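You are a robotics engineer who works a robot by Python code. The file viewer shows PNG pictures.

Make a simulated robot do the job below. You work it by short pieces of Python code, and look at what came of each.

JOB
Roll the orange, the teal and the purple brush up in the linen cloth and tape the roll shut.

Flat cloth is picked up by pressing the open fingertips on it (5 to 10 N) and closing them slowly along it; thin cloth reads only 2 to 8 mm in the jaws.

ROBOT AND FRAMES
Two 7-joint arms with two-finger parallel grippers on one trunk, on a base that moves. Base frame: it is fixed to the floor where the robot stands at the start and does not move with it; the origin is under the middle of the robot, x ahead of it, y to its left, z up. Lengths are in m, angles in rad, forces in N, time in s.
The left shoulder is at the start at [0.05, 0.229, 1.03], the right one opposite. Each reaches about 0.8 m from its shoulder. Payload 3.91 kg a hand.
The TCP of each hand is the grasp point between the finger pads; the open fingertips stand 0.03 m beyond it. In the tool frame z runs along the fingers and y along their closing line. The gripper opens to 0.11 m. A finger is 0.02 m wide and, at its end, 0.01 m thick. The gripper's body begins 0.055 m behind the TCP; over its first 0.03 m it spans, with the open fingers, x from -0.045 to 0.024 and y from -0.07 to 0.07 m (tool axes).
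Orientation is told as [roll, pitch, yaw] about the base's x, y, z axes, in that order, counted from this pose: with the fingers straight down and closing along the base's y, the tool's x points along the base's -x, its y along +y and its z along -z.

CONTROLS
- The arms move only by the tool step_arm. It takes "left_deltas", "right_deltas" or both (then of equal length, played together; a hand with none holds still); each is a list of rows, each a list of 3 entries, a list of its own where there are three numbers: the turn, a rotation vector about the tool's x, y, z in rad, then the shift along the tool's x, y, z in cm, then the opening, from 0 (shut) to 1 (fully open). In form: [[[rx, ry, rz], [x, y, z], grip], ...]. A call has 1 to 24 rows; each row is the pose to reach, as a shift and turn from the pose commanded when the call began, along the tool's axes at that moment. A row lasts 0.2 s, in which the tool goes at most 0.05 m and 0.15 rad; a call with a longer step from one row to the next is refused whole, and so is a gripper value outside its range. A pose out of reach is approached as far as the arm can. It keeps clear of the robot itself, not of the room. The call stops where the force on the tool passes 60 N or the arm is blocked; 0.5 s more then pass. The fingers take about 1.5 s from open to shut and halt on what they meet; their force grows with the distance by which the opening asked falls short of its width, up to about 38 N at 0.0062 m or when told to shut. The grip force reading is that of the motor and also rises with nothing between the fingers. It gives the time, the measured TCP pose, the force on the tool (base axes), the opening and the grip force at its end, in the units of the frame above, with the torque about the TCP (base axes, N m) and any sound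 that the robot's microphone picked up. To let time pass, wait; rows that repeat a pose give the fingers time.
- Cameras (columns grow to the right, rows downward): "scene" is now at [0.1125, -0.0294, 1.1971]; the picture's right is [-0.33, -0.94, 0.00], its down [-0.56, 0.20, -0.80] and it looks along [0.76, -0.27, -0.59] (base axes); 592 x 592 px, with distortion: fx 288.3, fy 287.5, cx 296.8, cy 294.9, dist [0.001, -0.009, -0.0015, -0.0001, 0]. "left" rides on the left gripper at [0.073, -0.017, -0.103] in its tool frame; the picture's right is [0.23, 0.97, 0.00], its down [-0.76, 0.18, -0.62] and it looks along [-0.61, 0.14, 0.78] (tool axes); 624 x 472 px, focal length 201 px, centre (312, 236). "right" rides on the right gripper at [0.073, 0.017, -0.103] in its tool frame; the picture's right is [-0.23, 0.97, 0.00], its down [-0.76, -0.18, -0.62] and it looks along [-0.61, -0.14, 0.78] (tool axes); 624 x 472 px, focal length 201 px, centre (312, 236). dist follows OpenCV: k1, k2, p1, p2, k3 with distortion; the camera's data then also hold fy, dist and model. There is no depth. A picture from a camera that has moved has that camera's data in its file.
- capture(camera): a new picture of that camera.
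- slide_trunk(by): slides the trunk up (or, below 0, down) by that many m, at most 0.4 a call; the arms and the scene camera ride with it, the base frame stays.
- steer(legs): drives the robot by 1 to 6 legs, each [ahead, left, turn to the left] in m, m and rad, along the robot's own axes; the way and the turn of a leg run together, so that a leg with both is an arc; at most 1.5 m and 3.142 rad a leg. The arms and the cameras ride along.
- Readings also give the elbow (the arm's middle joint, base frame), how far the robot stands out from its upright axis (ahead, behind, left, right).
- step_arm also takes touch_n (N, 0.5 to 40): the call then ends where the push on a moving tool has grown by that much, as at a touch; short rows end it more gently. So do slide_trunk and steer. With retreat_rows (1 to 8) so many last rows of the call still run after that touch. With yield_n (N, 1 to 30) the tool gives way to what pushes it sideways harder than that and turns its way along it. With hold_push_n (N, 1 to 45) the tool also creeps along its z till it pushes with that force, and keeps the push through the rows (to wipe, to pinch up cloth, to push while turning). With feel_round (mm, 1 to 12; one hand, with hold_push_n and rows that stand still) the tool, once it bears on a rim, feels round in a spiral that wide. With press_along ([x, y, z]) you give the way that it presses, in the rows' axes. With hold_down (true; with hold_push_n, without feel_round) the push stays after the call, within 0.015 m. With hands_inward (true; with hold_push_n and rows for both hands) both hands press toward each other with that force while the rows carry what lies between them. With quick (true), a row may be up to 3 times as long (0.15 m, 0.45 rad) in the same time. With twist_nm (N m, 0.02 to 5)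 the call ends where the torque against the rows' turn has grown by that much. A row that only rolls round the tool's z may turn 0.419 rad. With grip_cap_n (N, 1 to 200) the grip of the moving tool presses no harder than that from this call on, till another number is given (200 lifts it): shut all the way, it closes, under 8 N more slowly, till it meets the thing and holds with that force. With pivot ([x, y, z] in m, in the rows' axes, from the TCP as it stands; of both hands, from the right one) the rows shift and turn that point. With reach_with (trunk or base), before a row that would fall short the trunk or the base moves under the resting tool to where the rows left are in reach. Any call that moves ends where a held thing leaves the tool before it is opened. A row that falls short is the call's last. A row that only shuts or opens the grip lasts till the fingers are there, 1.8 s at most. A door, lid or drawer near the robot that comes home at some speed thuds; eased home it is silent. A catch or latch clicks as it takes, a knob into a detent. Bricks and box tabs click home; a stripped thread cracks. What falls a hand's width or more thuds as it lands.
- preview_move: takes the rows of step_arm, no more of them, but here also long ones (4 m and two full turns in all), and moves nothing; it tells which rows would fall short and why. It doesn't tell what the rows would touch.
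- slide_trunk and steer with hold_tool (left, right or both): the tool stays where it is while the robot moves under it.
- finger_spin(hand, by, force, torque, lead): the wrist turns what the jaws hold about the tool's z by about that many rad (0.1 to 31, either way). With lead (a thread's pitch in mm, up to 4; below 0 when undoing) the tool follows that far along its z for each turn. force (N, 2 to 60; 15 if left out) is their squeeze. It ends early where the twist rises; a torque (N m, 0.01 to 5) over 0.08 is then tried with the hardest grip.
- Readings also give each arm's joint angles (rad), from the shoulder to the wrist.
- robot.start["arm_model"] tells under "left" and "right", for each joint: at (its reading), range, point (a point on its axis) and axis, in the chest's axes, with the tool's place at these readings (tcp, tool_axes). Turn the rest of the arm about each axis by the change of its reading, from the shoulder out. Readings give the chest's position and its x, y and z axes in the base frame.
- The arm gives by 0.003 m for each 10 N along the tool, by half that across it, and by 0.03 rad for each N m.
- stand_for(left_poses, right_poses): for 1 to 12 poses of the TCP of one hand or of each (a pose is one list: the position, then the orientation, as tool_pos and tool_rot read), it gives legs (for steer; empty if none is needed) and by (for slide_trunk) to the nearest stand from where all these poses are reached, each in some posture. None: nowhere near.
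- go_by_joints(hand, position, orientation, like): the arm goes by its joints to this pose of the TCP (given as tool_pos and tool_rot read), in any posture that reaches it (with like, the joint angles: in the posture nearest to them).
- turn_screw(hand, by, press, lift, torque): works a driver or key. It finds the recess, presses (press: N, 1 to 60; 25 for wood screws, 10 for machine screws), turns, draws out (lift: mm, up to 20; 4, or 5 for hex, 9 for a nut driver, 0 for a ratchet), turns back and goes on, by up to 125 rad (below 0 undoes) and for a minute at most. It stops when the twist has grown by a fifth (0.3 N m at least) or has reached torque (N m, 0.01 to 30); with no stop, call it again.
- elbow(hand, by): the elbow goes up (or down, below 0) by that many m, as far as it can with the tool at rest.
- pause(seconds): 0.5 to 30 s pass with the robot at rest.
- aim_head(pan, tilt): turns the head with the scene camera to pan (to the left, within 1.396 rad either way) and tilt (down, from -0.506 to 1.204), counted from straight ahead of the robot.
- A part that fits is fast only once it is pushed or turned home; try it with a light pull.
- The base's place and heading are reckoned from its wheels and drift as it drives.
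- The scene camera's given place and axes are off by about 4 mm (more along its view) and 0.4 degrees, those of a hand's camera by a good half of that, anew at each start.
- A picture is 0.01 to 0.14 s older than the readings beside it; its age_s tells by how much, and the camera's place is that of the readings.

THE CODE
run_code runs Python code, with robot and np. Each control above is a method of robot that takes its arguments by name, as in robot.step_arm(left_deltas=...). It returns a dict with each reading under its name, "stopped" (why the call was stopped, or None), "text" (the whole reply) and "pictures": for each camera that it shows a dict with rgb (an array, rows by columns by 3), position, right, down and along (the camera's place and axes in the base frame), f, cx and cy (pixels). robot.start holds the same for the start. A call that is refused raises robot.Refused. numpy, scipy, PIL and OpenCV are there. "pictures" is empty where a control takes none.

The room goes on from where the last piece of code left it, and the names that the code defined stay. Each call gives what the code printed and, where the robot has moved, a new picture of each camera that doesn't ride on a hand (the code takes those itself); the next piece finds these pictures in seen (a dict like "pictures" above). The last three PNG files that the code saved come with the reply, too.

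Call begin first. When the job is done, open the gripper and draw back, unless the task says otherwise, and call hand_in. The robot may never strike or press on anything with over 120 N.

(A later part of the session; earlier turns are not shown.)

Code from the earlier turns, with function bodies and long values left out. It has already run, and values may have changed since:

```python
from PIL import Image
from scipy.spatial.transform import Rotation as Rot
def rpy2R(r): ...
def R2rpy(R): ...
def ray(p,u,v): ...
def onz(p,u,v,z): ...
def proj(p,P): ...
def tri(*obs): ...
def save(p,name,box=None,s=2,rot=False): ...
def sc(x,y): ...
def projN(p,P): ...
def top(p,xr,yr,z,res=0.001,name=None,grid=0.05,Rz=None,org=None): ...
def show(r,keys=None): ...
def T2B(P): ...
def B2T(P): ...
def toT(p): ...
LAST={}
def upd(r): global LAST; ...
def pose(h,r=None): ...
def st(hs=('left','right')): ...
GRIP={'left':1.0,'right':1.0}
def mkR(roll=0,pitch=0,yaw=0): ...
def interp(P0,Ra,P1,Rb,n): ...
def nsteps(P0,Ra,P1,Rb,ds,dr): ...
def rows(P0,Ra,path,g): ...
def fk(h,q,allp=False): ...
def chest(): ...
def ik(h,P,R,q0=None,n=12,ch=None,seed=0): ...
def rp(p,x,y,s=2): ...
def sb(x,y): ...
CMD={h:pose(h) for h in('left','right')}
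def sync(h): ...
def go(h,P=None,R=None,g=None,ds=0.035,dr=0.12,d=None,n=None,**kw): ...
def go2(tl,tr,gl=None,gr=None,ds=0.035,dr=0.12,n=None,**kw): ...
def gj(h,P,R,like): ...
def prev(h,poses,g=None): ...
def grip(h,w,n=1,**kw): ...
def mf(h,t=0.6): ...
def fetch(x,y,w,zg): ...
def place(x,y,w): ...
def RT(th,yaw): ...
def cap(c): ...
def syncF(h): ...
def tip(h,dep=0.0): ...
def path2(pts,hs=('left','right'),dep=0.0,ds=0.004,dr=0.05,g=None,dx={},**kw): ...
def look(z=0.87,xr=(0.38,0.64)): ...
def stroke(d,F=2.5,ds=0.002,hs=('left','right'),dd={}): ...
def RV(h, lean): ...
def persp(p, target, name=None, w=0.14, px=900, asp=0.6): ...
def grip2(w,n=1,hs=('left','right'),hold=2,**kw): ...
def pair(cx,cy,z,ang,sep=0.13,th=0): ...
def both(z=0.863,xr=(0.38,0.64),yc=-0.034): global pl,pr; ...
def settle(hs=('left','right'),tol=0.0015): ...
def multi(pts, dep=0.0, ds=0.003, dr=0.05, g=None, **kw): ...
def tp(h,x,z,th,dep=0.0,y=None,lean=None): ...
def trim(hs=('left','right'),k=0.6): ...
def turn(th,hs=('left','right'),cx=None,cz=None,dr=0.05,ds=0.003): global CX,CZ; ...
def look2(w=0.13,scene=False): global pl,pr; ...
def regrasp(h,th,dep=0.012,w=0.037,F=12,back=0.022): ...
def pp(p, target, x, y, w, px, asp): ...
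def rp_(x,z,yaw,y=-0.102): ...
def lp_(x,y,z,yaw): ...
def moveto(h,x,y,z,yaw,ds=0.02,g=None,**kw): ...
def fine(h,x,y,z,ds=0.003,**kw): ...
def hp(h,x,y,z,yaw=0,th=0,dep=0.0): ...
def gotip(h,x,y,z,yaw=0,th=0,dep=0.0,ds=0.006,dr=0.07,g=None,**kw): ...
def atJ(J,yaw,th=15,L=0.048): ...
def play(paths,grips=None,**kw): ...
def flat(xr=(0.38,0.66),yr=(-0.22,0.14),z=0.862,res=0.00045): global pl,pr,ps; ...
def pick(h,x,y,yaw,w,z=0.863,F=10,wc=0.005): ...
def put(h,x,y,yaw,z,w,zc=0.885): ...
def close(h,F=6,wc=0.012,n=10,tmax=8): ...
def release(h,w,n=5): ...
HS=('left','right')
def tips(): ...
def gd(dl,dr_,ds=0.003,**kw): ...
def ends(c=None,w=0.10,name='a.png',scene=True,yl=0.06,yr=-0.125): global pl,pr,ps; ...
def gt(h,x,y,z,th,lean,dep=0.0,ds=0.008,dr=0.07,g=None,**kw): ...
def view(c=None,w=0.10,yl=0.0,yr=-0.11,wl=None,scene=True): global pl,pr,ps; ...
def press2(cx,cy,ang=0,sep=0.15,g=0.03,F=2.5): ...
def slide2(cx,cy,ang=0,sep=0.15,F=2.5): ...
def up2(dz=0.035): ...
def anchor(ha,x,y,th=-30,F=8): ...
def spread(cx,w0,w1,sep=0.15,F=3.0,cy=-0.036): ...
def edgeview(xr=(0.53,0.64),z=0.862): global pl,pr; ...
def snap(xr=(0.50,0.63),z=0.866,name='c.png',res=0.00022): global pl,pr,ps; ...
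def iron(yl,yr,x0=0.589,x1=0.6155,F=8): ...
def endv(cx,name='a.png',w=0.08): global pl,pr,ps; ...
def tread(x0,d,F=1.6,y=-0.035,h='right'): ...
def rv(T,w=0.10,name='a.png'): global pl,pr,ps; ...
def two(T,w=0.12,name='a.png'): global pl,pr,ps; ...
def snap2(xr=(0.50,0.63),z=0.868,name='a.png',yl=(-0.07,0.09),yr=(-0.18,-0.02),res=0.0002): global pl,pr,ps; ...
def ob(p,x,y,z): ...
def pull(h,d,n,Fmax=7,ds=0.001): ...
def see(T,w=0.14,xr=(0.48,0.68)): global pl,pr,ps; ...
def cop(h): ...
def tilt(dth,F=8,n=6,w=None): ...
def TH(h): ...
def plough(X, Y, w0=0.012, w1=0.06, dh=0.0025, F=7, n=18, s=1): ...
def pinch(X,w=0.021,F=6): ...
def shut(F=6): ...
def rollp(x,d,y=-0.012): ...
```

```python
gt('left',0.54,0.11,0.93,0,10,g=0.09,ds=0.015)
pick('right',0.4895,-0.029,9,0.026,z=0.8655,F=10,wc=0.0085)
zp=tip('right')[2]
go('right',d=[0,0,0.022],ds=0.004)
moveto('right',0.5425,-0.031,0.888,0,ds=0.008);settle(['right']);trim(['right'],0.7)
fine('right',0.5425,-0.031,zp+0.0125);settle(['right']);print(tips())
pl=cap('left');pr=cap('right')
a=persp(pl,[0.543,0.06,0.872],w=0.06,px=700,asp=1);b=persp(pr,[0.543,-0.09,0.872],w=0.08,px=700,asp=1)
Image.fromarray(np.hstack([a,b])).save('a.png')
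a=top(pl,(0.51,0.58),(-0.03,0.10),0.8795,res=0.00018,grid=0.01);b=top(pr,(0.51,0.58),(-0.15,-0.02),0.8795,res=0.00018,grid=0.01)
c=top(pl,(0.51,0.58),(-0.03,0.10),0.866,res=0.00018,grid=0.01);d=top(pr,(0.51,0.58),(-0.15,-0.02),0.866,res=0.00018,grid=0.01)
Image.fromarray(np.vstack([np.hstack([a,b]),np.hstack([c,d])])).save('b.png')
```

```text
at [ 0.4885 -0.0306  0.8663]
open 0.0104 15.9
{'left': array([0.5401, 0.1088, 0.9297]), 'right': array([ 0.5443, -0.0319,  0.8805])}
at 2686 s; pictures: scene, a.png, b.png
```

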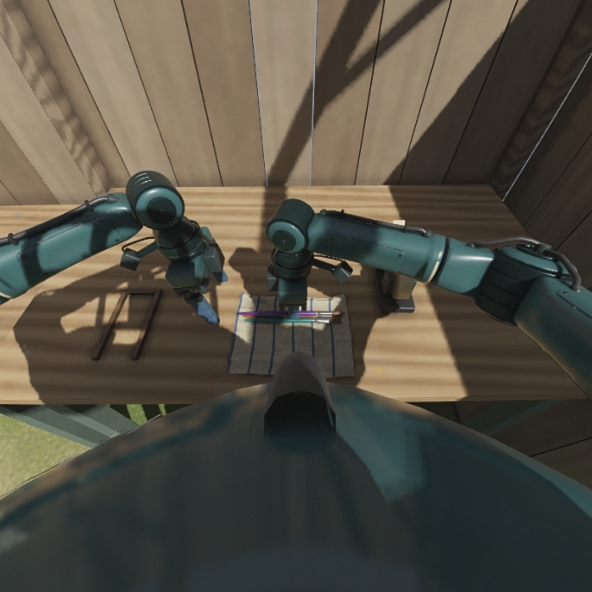

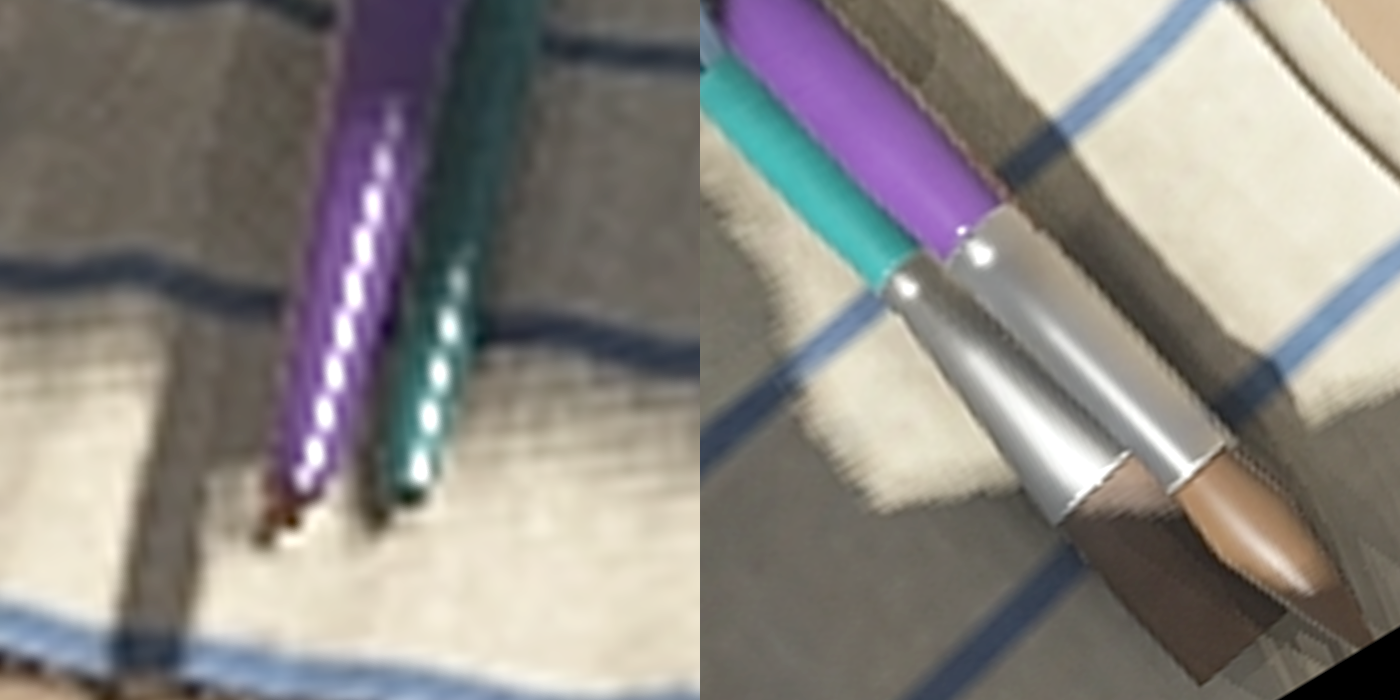

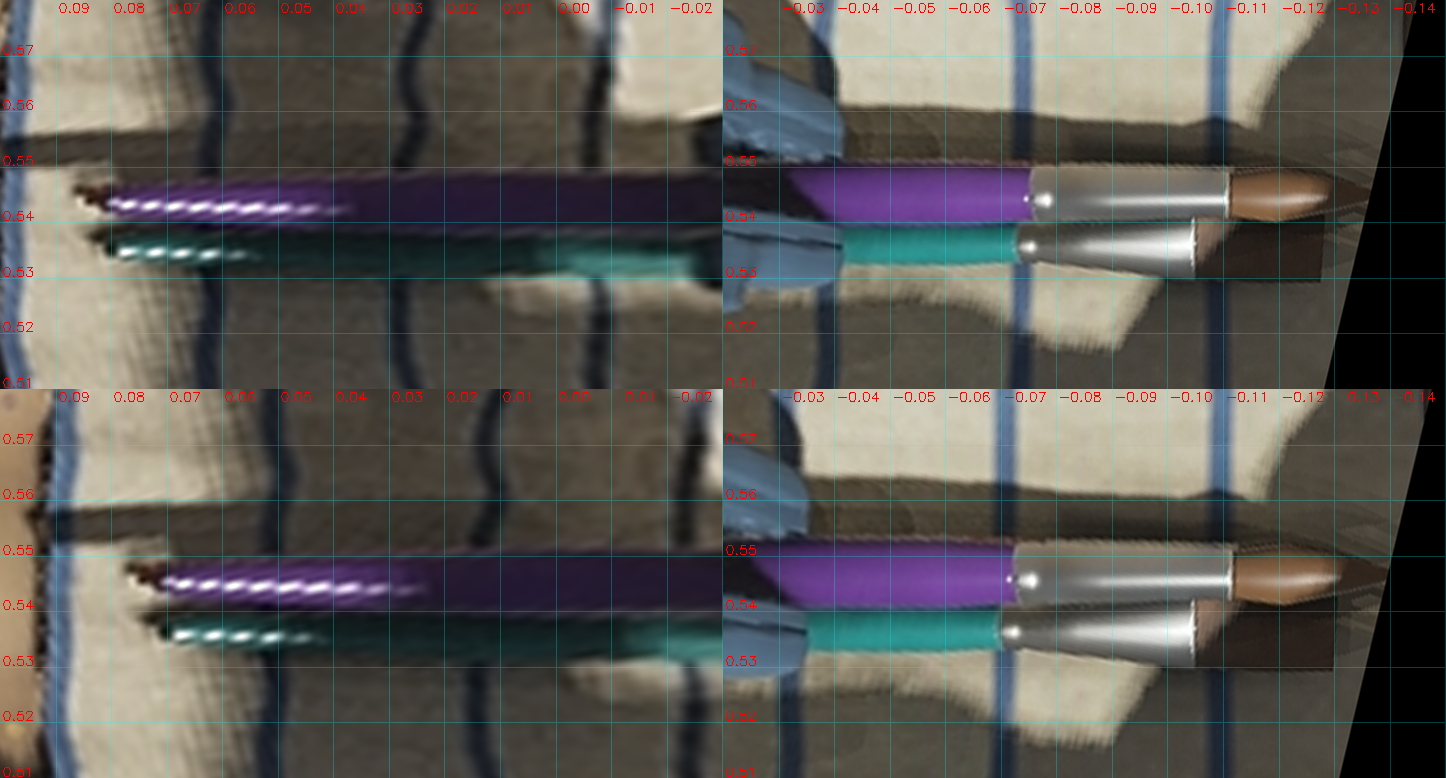

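```python
go('right',d=[-0.002,0,-0.003],ds=0.001);settle(['right']);print(tip('right'))
go('right',d=[0.5425-tip('right')[0],0,0.8745-tip('right')[2]],ds=0.0007,touch_n=1.0);settle(['right']);print(tip('right'),mf('right'))
release('right',0.017,n=8);settle(['right']);go('right',d=[0,0,0.03],ds=0.004)
gt('right',0.555,-0.125,0.93,0,0,g=0.09,ds=0.015);gt('left',0.55,0.085,0.915,0,40,g=0.09);settle()
ends(c=(0.543,0.870),w=0.07,scene=False,yl=0.07,yr=-0.115)
snap(xr=(0.51,0.62))
```

```text
[ 0.5422 -0.0319  0.8758]
[ 0.5417 -0.031   0.8743] [ 0.36 -0.18 -0.15]
at 2699 s; pictures: scene, a.png, c.png
```

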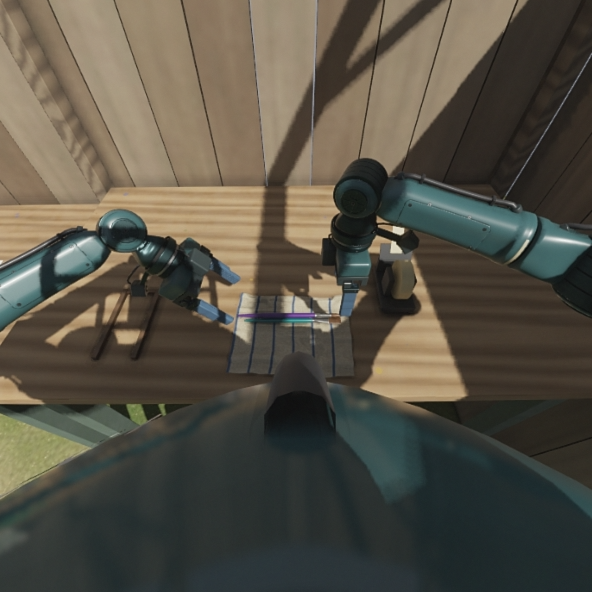

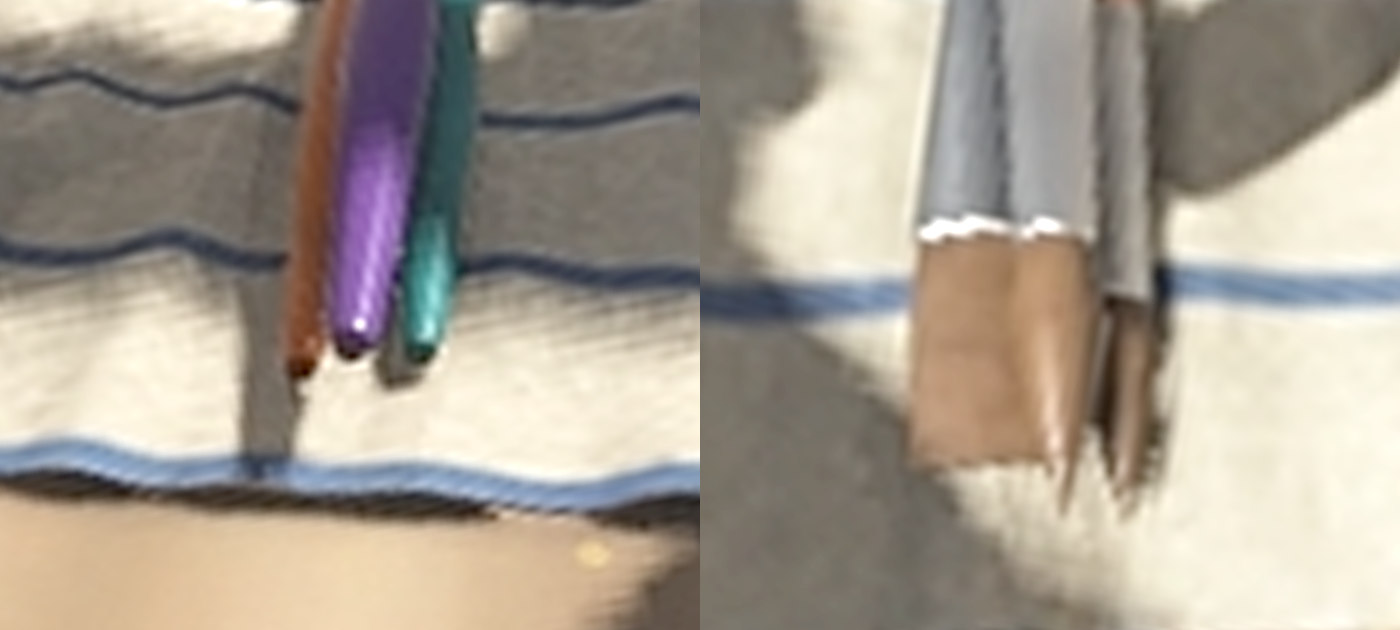

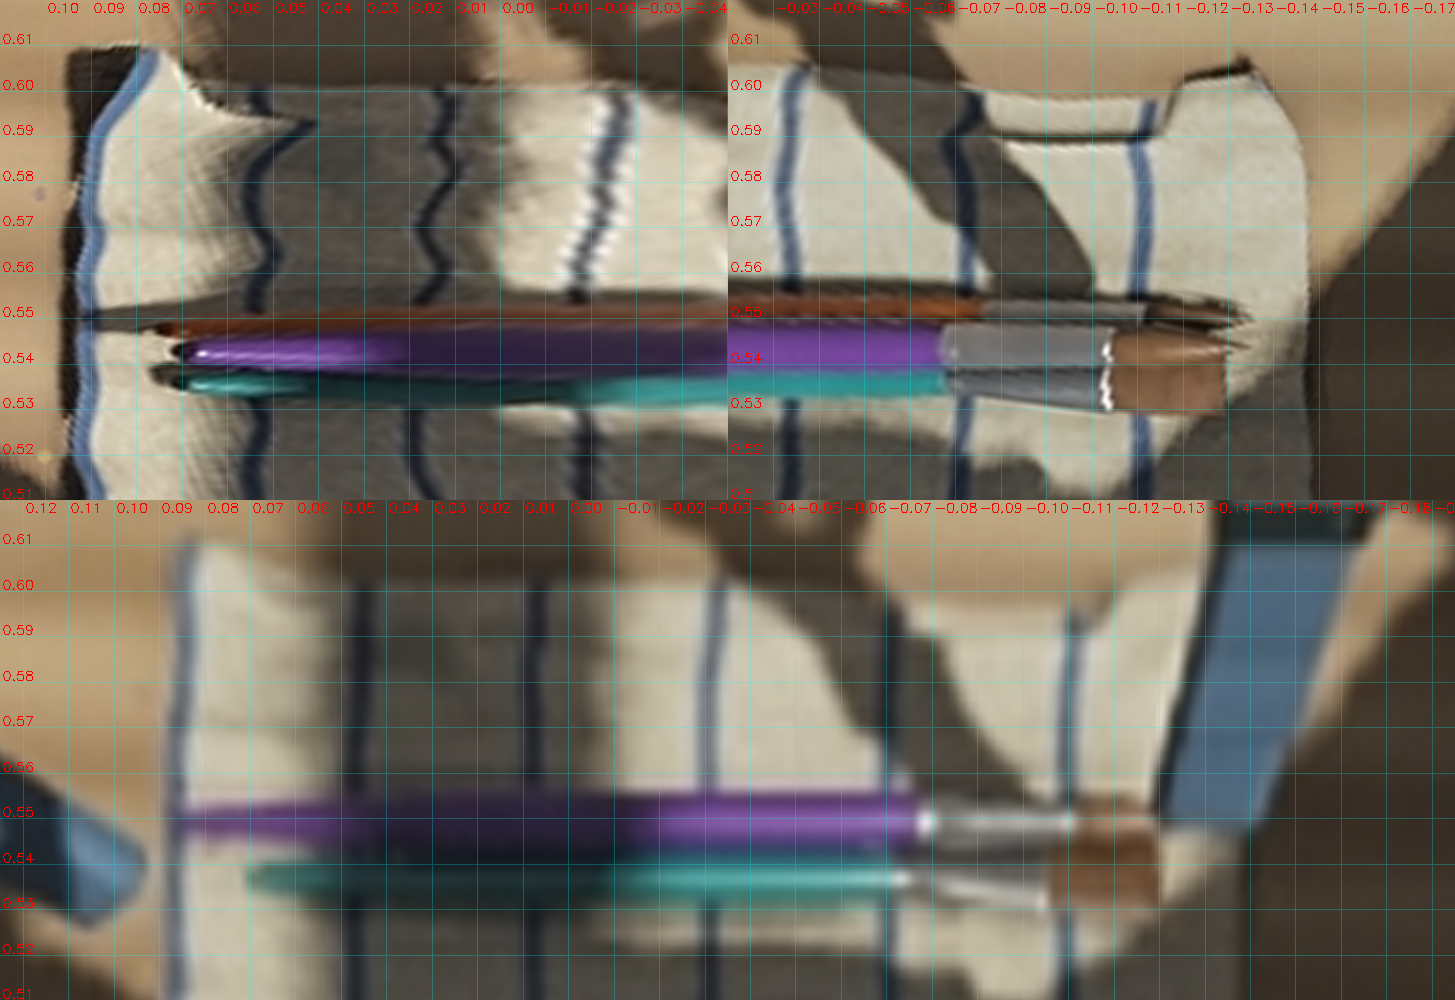

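```python
moveto('right',0.5428,-0.035,0.895,0,g=0.034,ds=0.015,grip_cap_n=200);settle(['right']);trim(['right'],0.7)
fine('right',0.5428,-0.035,0.870);fine('right',0.5428,-0.035,0.8638,ds=0.0015);print(tip('right'))
grip('right',0.0235,n=8);settle(['right'])
close('right',F=4,wc=0.018,n=8)
ends(c=(0.543,0.870),w=0.07,scene=False,yl=0.07,yr=-0.105,name='b.png')
release('right',0.028);go('right',d=[0,0,0.03],ds=0.004)
gt('right',0.555,-0.125,0.93,0,0,g=0.09,ds=0.015);settle()
ends(c=(0.543,0.870),w=0.07,scene=False,yl=0.07,yr=-0.115)
snap(xr=(0.51,0.62))
```

```text
[ 0.542  -0.0354  0.8631]
closed right 0.0201 4.5 [-0.5  0.2  0. ]
at 2717 s; pictures: scene, b.png, a.png, c.png
```

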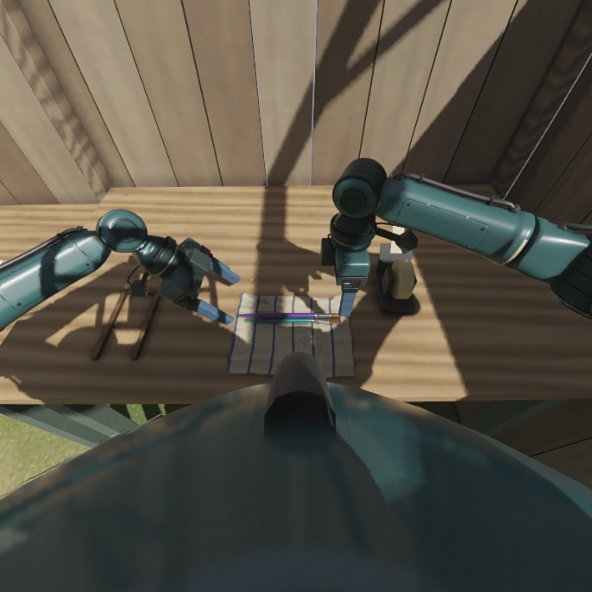

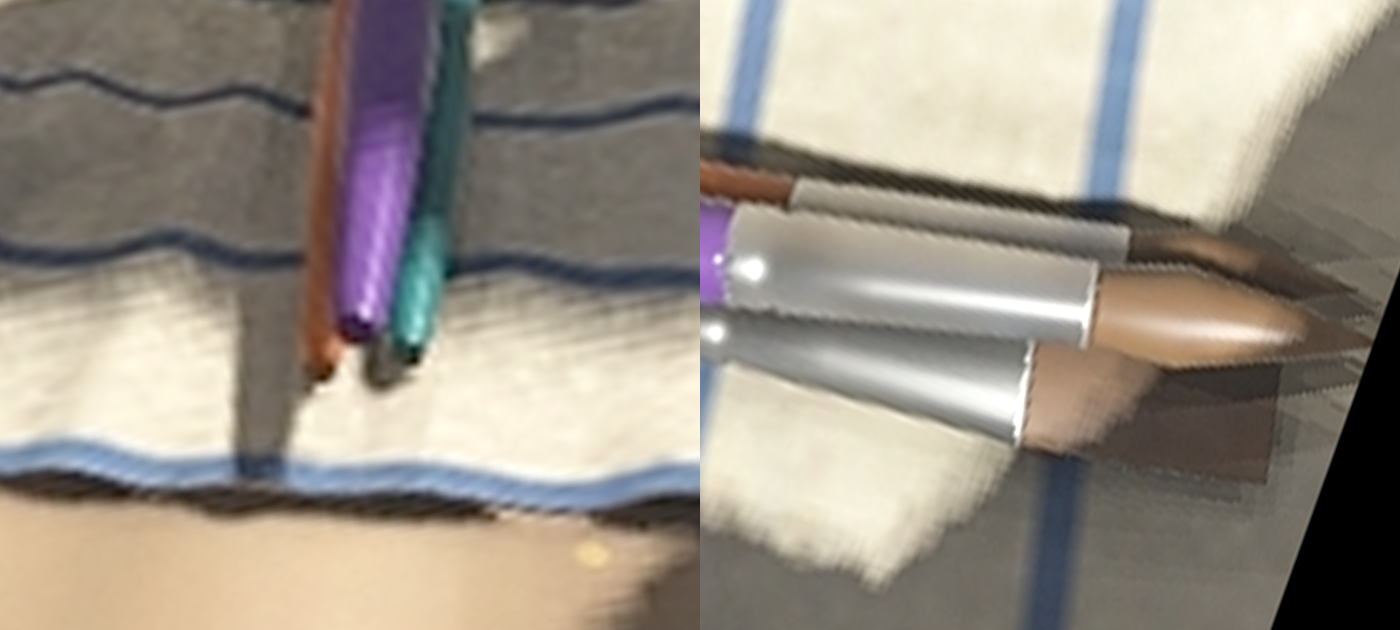

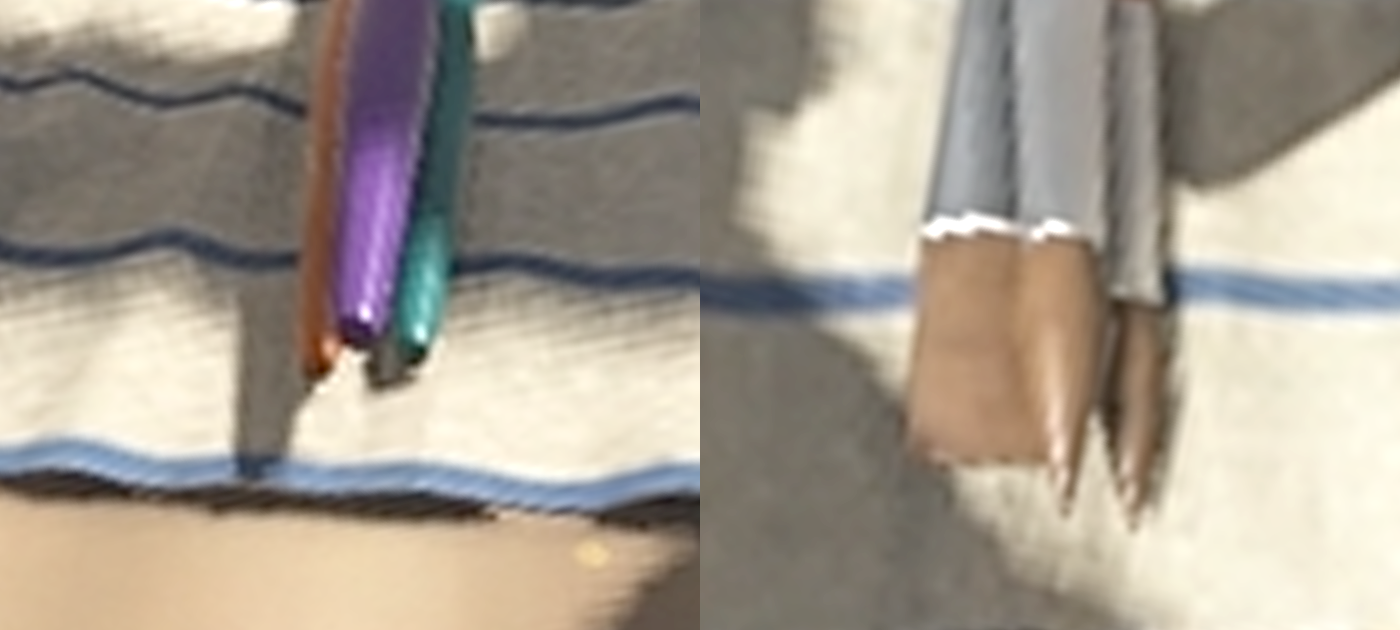

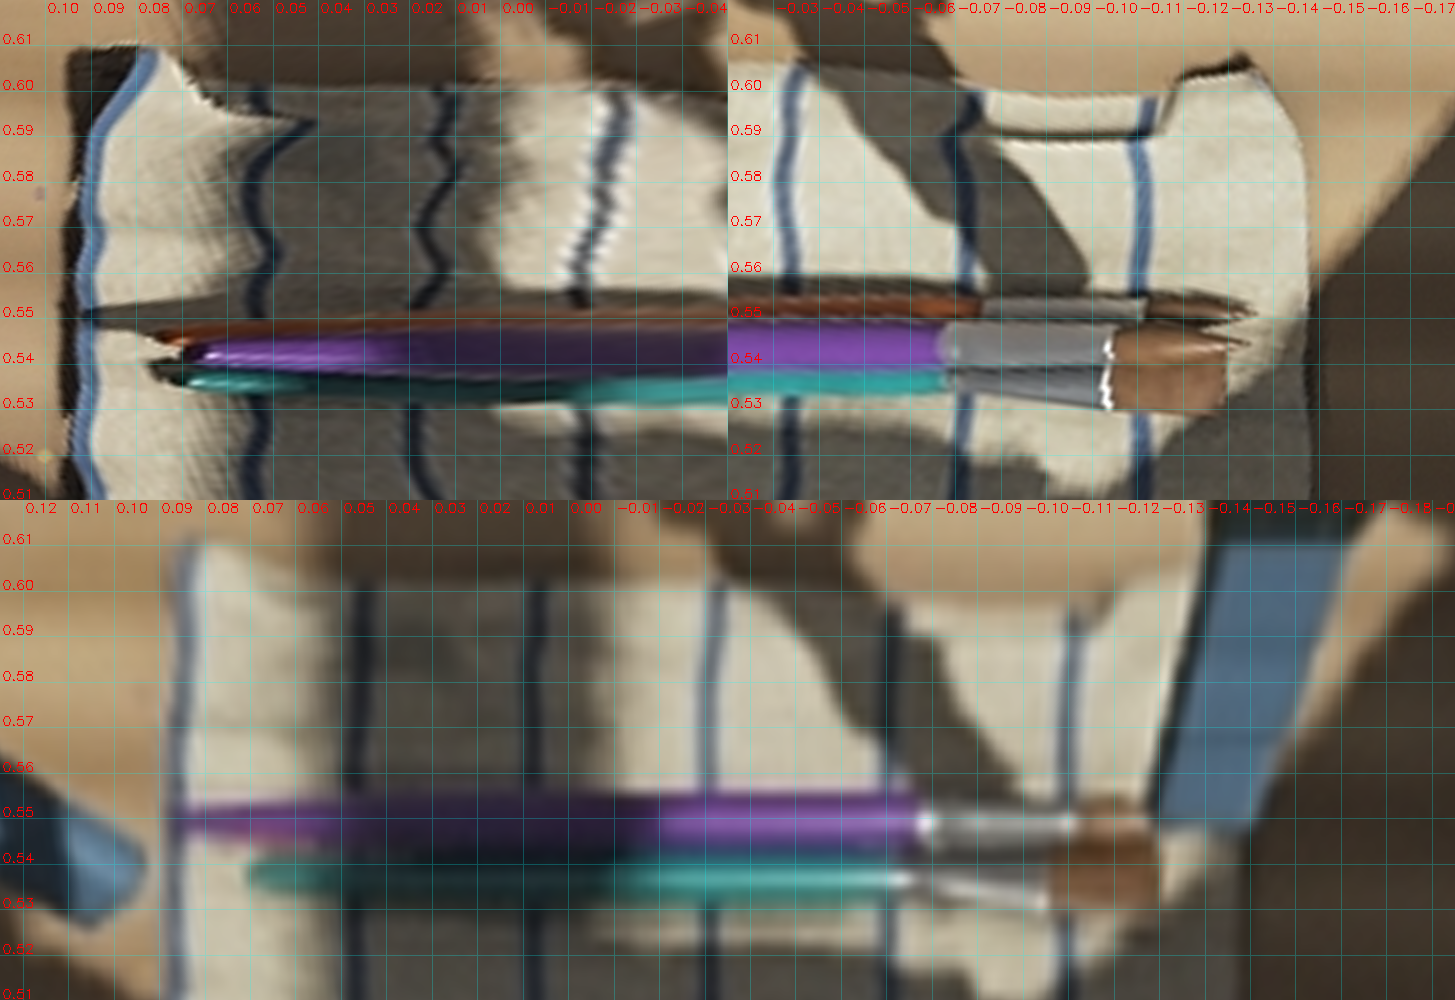

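```python
def shut2(s,F=6,n=4):
    # s=-1: near pad stays still; s=+1: far pad stays still
    w={h:LAST[h+'_opening'] for h in HS}
    P={h:[(CMD[h][0]+[s*(w[h]-0.002)/2*min(1,(k+1)/n),0,0],CMD[h][1]) for k in range(n+5)] for h in HS}
    G={h:[w[h]/0.11*max(0,1-(k+1)/n) for k in range(n+5)] for h in HS}
    play(P,G,hold_push_n=F,grip_cap_n=20)
    for h in HS: syncF(h)
    print(tips(),[(LAST[h+'_opening'],LAST[h+'_gripper_force']) for h in HS])
gt('left',0.57,0.06,0.93,0,0,g=0.03,ds=0.012)
pinch({'left':0.592,'right':0.5875},w=0.013)
ends(c=(0.585,0.864),w=0.07,scene=False,yl=0.05,yr=-0.105,name='b.png')
```

```text
{'left': array([0.5934, 0.0454, 0.8611]), 'right': array([ 0.5886, -0.1016,  0.8623])} [0.0132, 0.0127]
at 2725 s; pictures: scene, b.png
```

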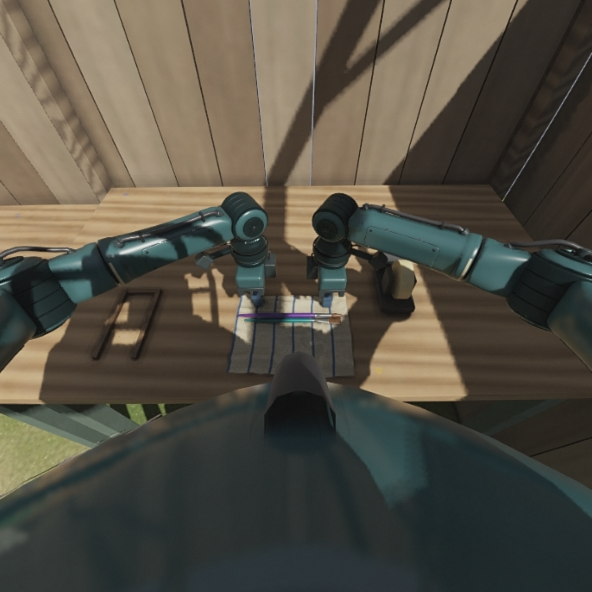

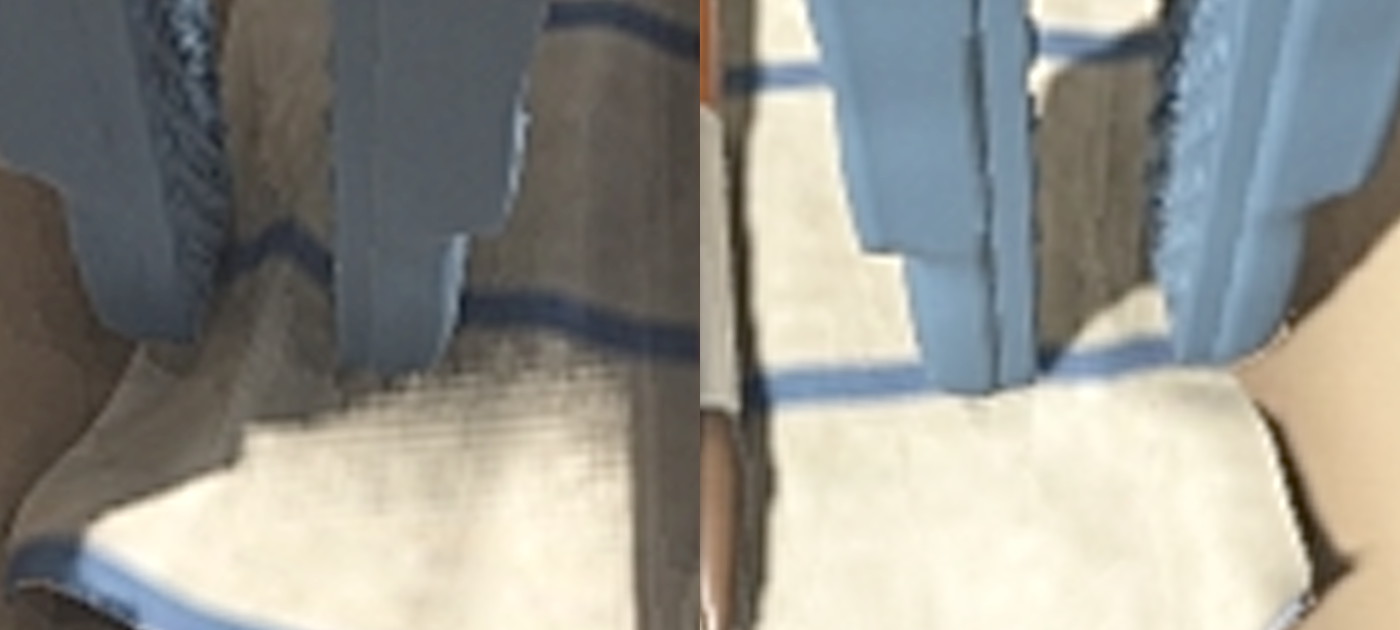

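```python
shut2(-1)
ends(c=(0.565,0.866),w=0.09,scene=False,yl=0.06,yr=-0.115)
snap(xr=(0.51,0.62))
```

```text
{'left': array([0.5883, 0.0448, 0.8605]), 'right': array([ 0.5827, -0.1021,  0.8608])} [(0.002, 19.5), (0.0016, 19.3)]
at 2727 s; pictures: scene, a.png, c.png
```

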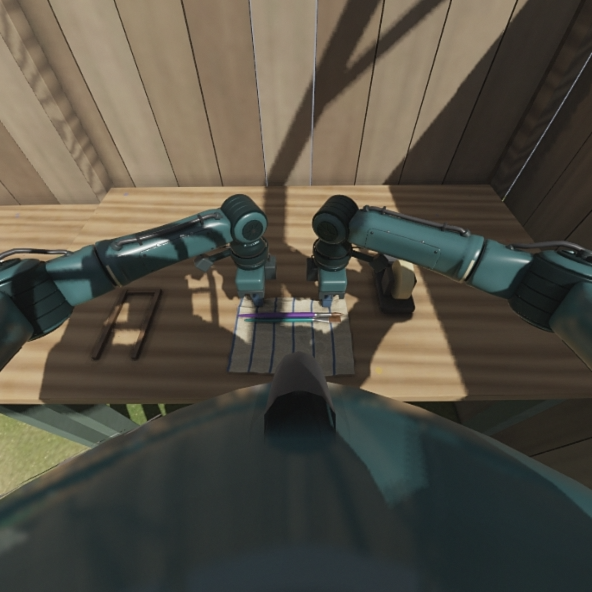

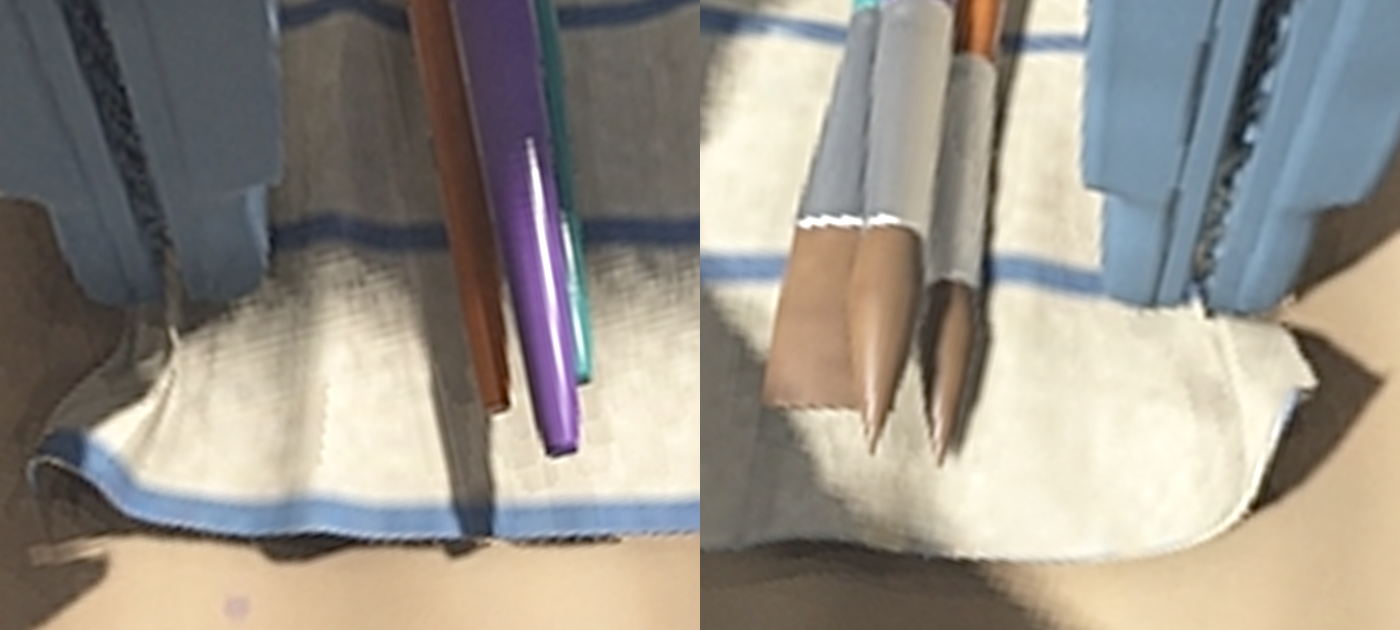

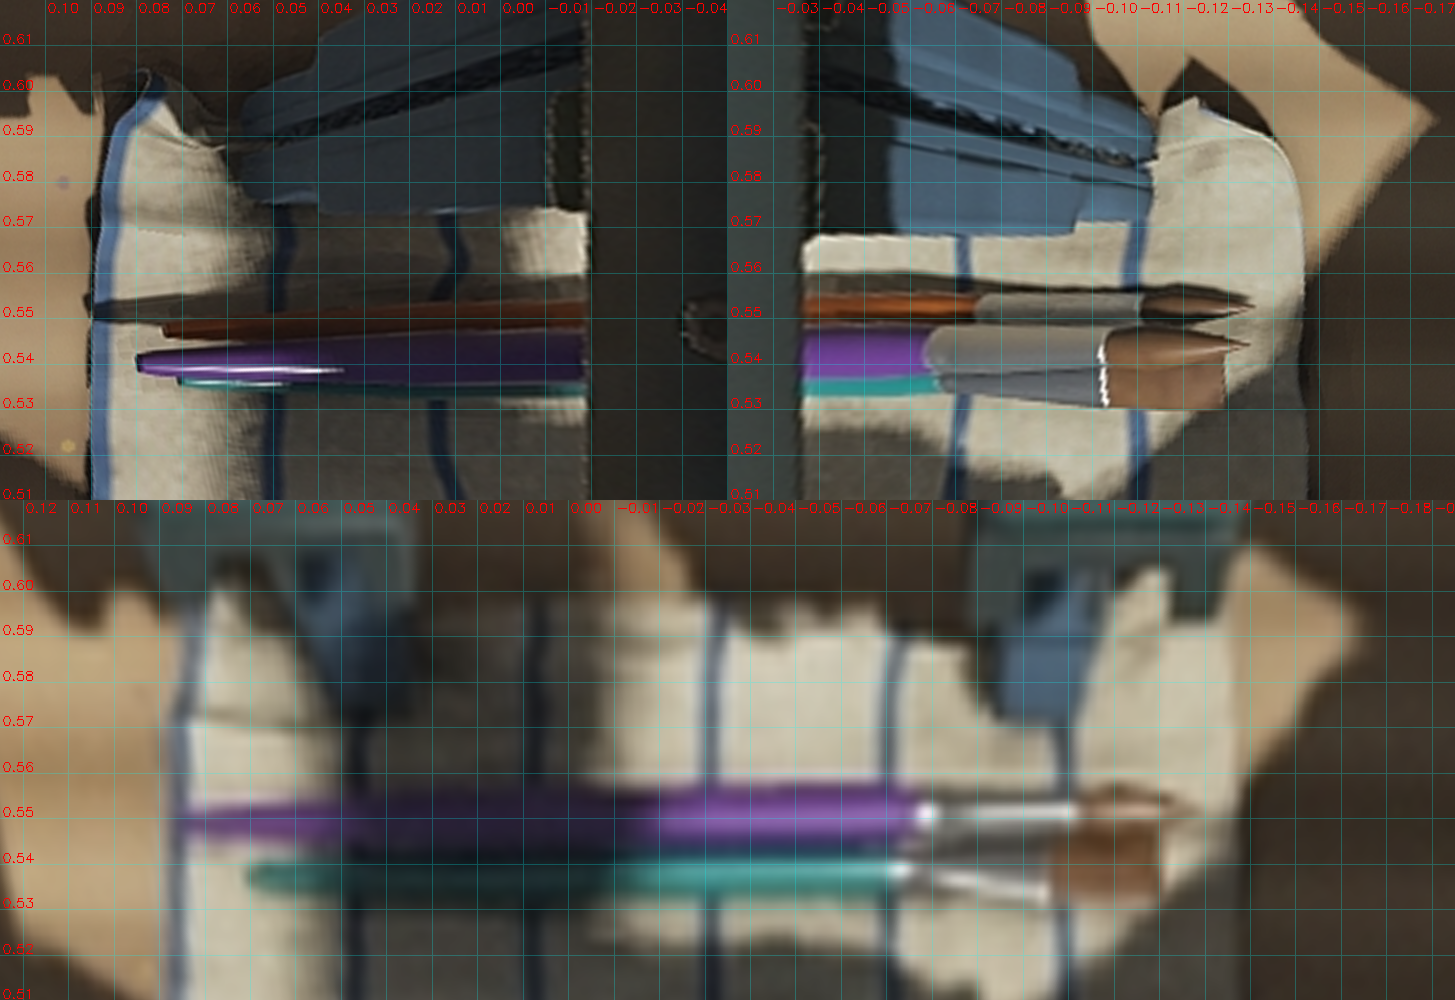

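```python
gd([0,0,0.002],[0,0,0.002],ds=0.001)
for h in HS: GRIP[h]=0.001/0.11
grip2(0.010,n=2,hold=3);settle();up2(0.04)
gt('left',0.55,0.11,0.93,0,20,g=0.09)
moveto('right',0.5435,-0.035,0.895,0.5,g=0.034,ds=0.015,grip_cap_n=200);settle(['right']);trim(['right'],0.7)
fine('right',0.5435,-0.035,0.870);fine('right',0.5435,-0.035,0.8642,ds=0.0015);print(tip('right'))
grip('right',0.024,n=3);settle(['right'])
close('right',F=4,wc=0.018,n=2)
go('right',d=[0,0,0.003],ds=0.001)
P,R=CMD['right'];go('right',P+[-0.0045,0,0],Rot.from_euler('z',np.radians(-2.2)).as_matrix()@R,ds=0.001,dr=0.005);settle(['right']);print(tip('right'),LAST['right_opening'])
go('right',d=[0,0,0.8638-tip('right')[2]],ds=0.0007);settle(['right']);print(tip('right'),mf('right'))
release('right',0.028,n=2);go('right',d=[0,0,0.03],ds=0.004)
gt('right',0.56,-0.125,0.93,0,0,g=0.09,ds=0.015);gt('left',0.56,0.07,0.93,0,0,g=0.09);settle()
snap(xr=(0.51,0.62))
```

```text
[ 0.5428 -0.0353  0.8643]
closed right 0.0203 3.3 [ 0.6 -0.2  0.4]
[ 0.5383 -0.0347  0.8659] 0.0203
[ 0.5387 -0.0354  0.8648] [-0.38  0.14 -0.56]
at 2759 s; pictures: scene, c.png
```

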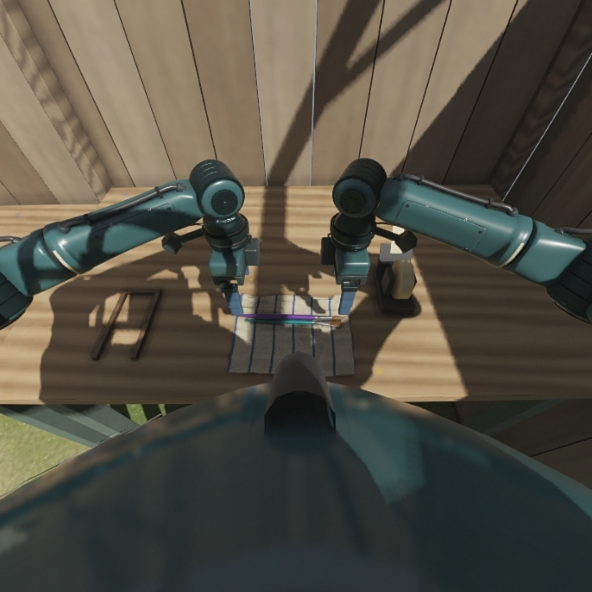

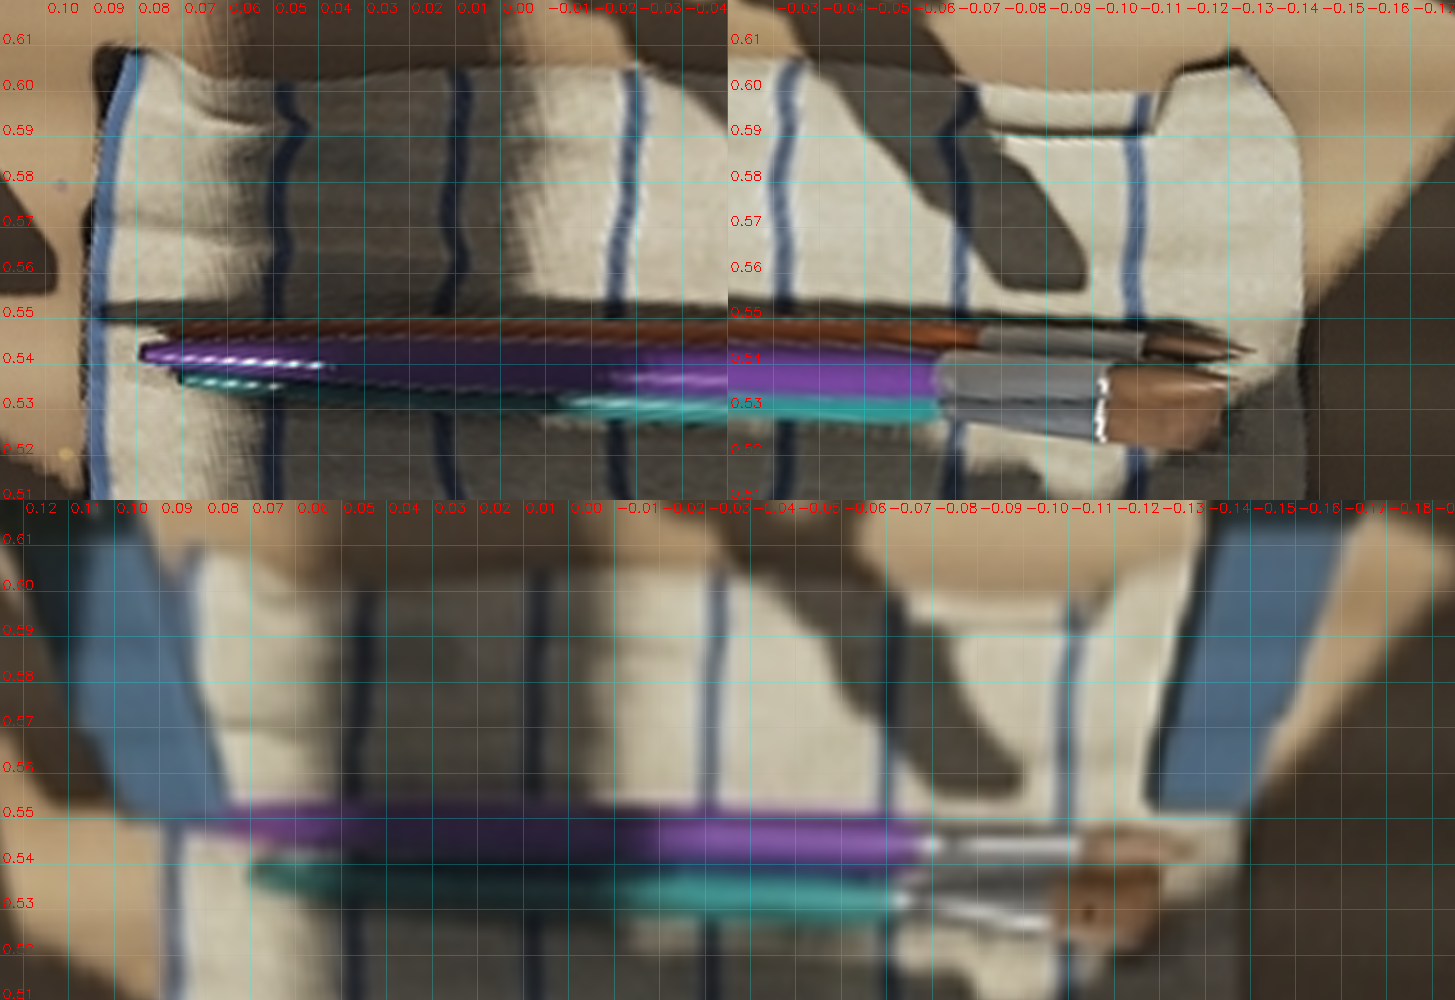

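```python
pinch({'left':0.5925,'right':0.588},w=0.013)
shut2(-1)
ends(c=(0.565,0.866),w=0.09,scene=False,yl=0.06,yr=-0.115)
snap(xr=(0.51,0.62))
```

```text
{'left': array([0.5923, 0.0457, 0.8605]), 'right': array([ 0.5884, -0.1021,  0.8607])} [0.0132, 0.0131]
{'left': array([0.5868, 0.0445, 0.861 ]), 'right': array([ 0.5836, -0.1018,  0.8607])} [(0.0017, 18.9), (0.0019, 19.7)]
at 2766 s; pictures: scene, a.png, c.png
```

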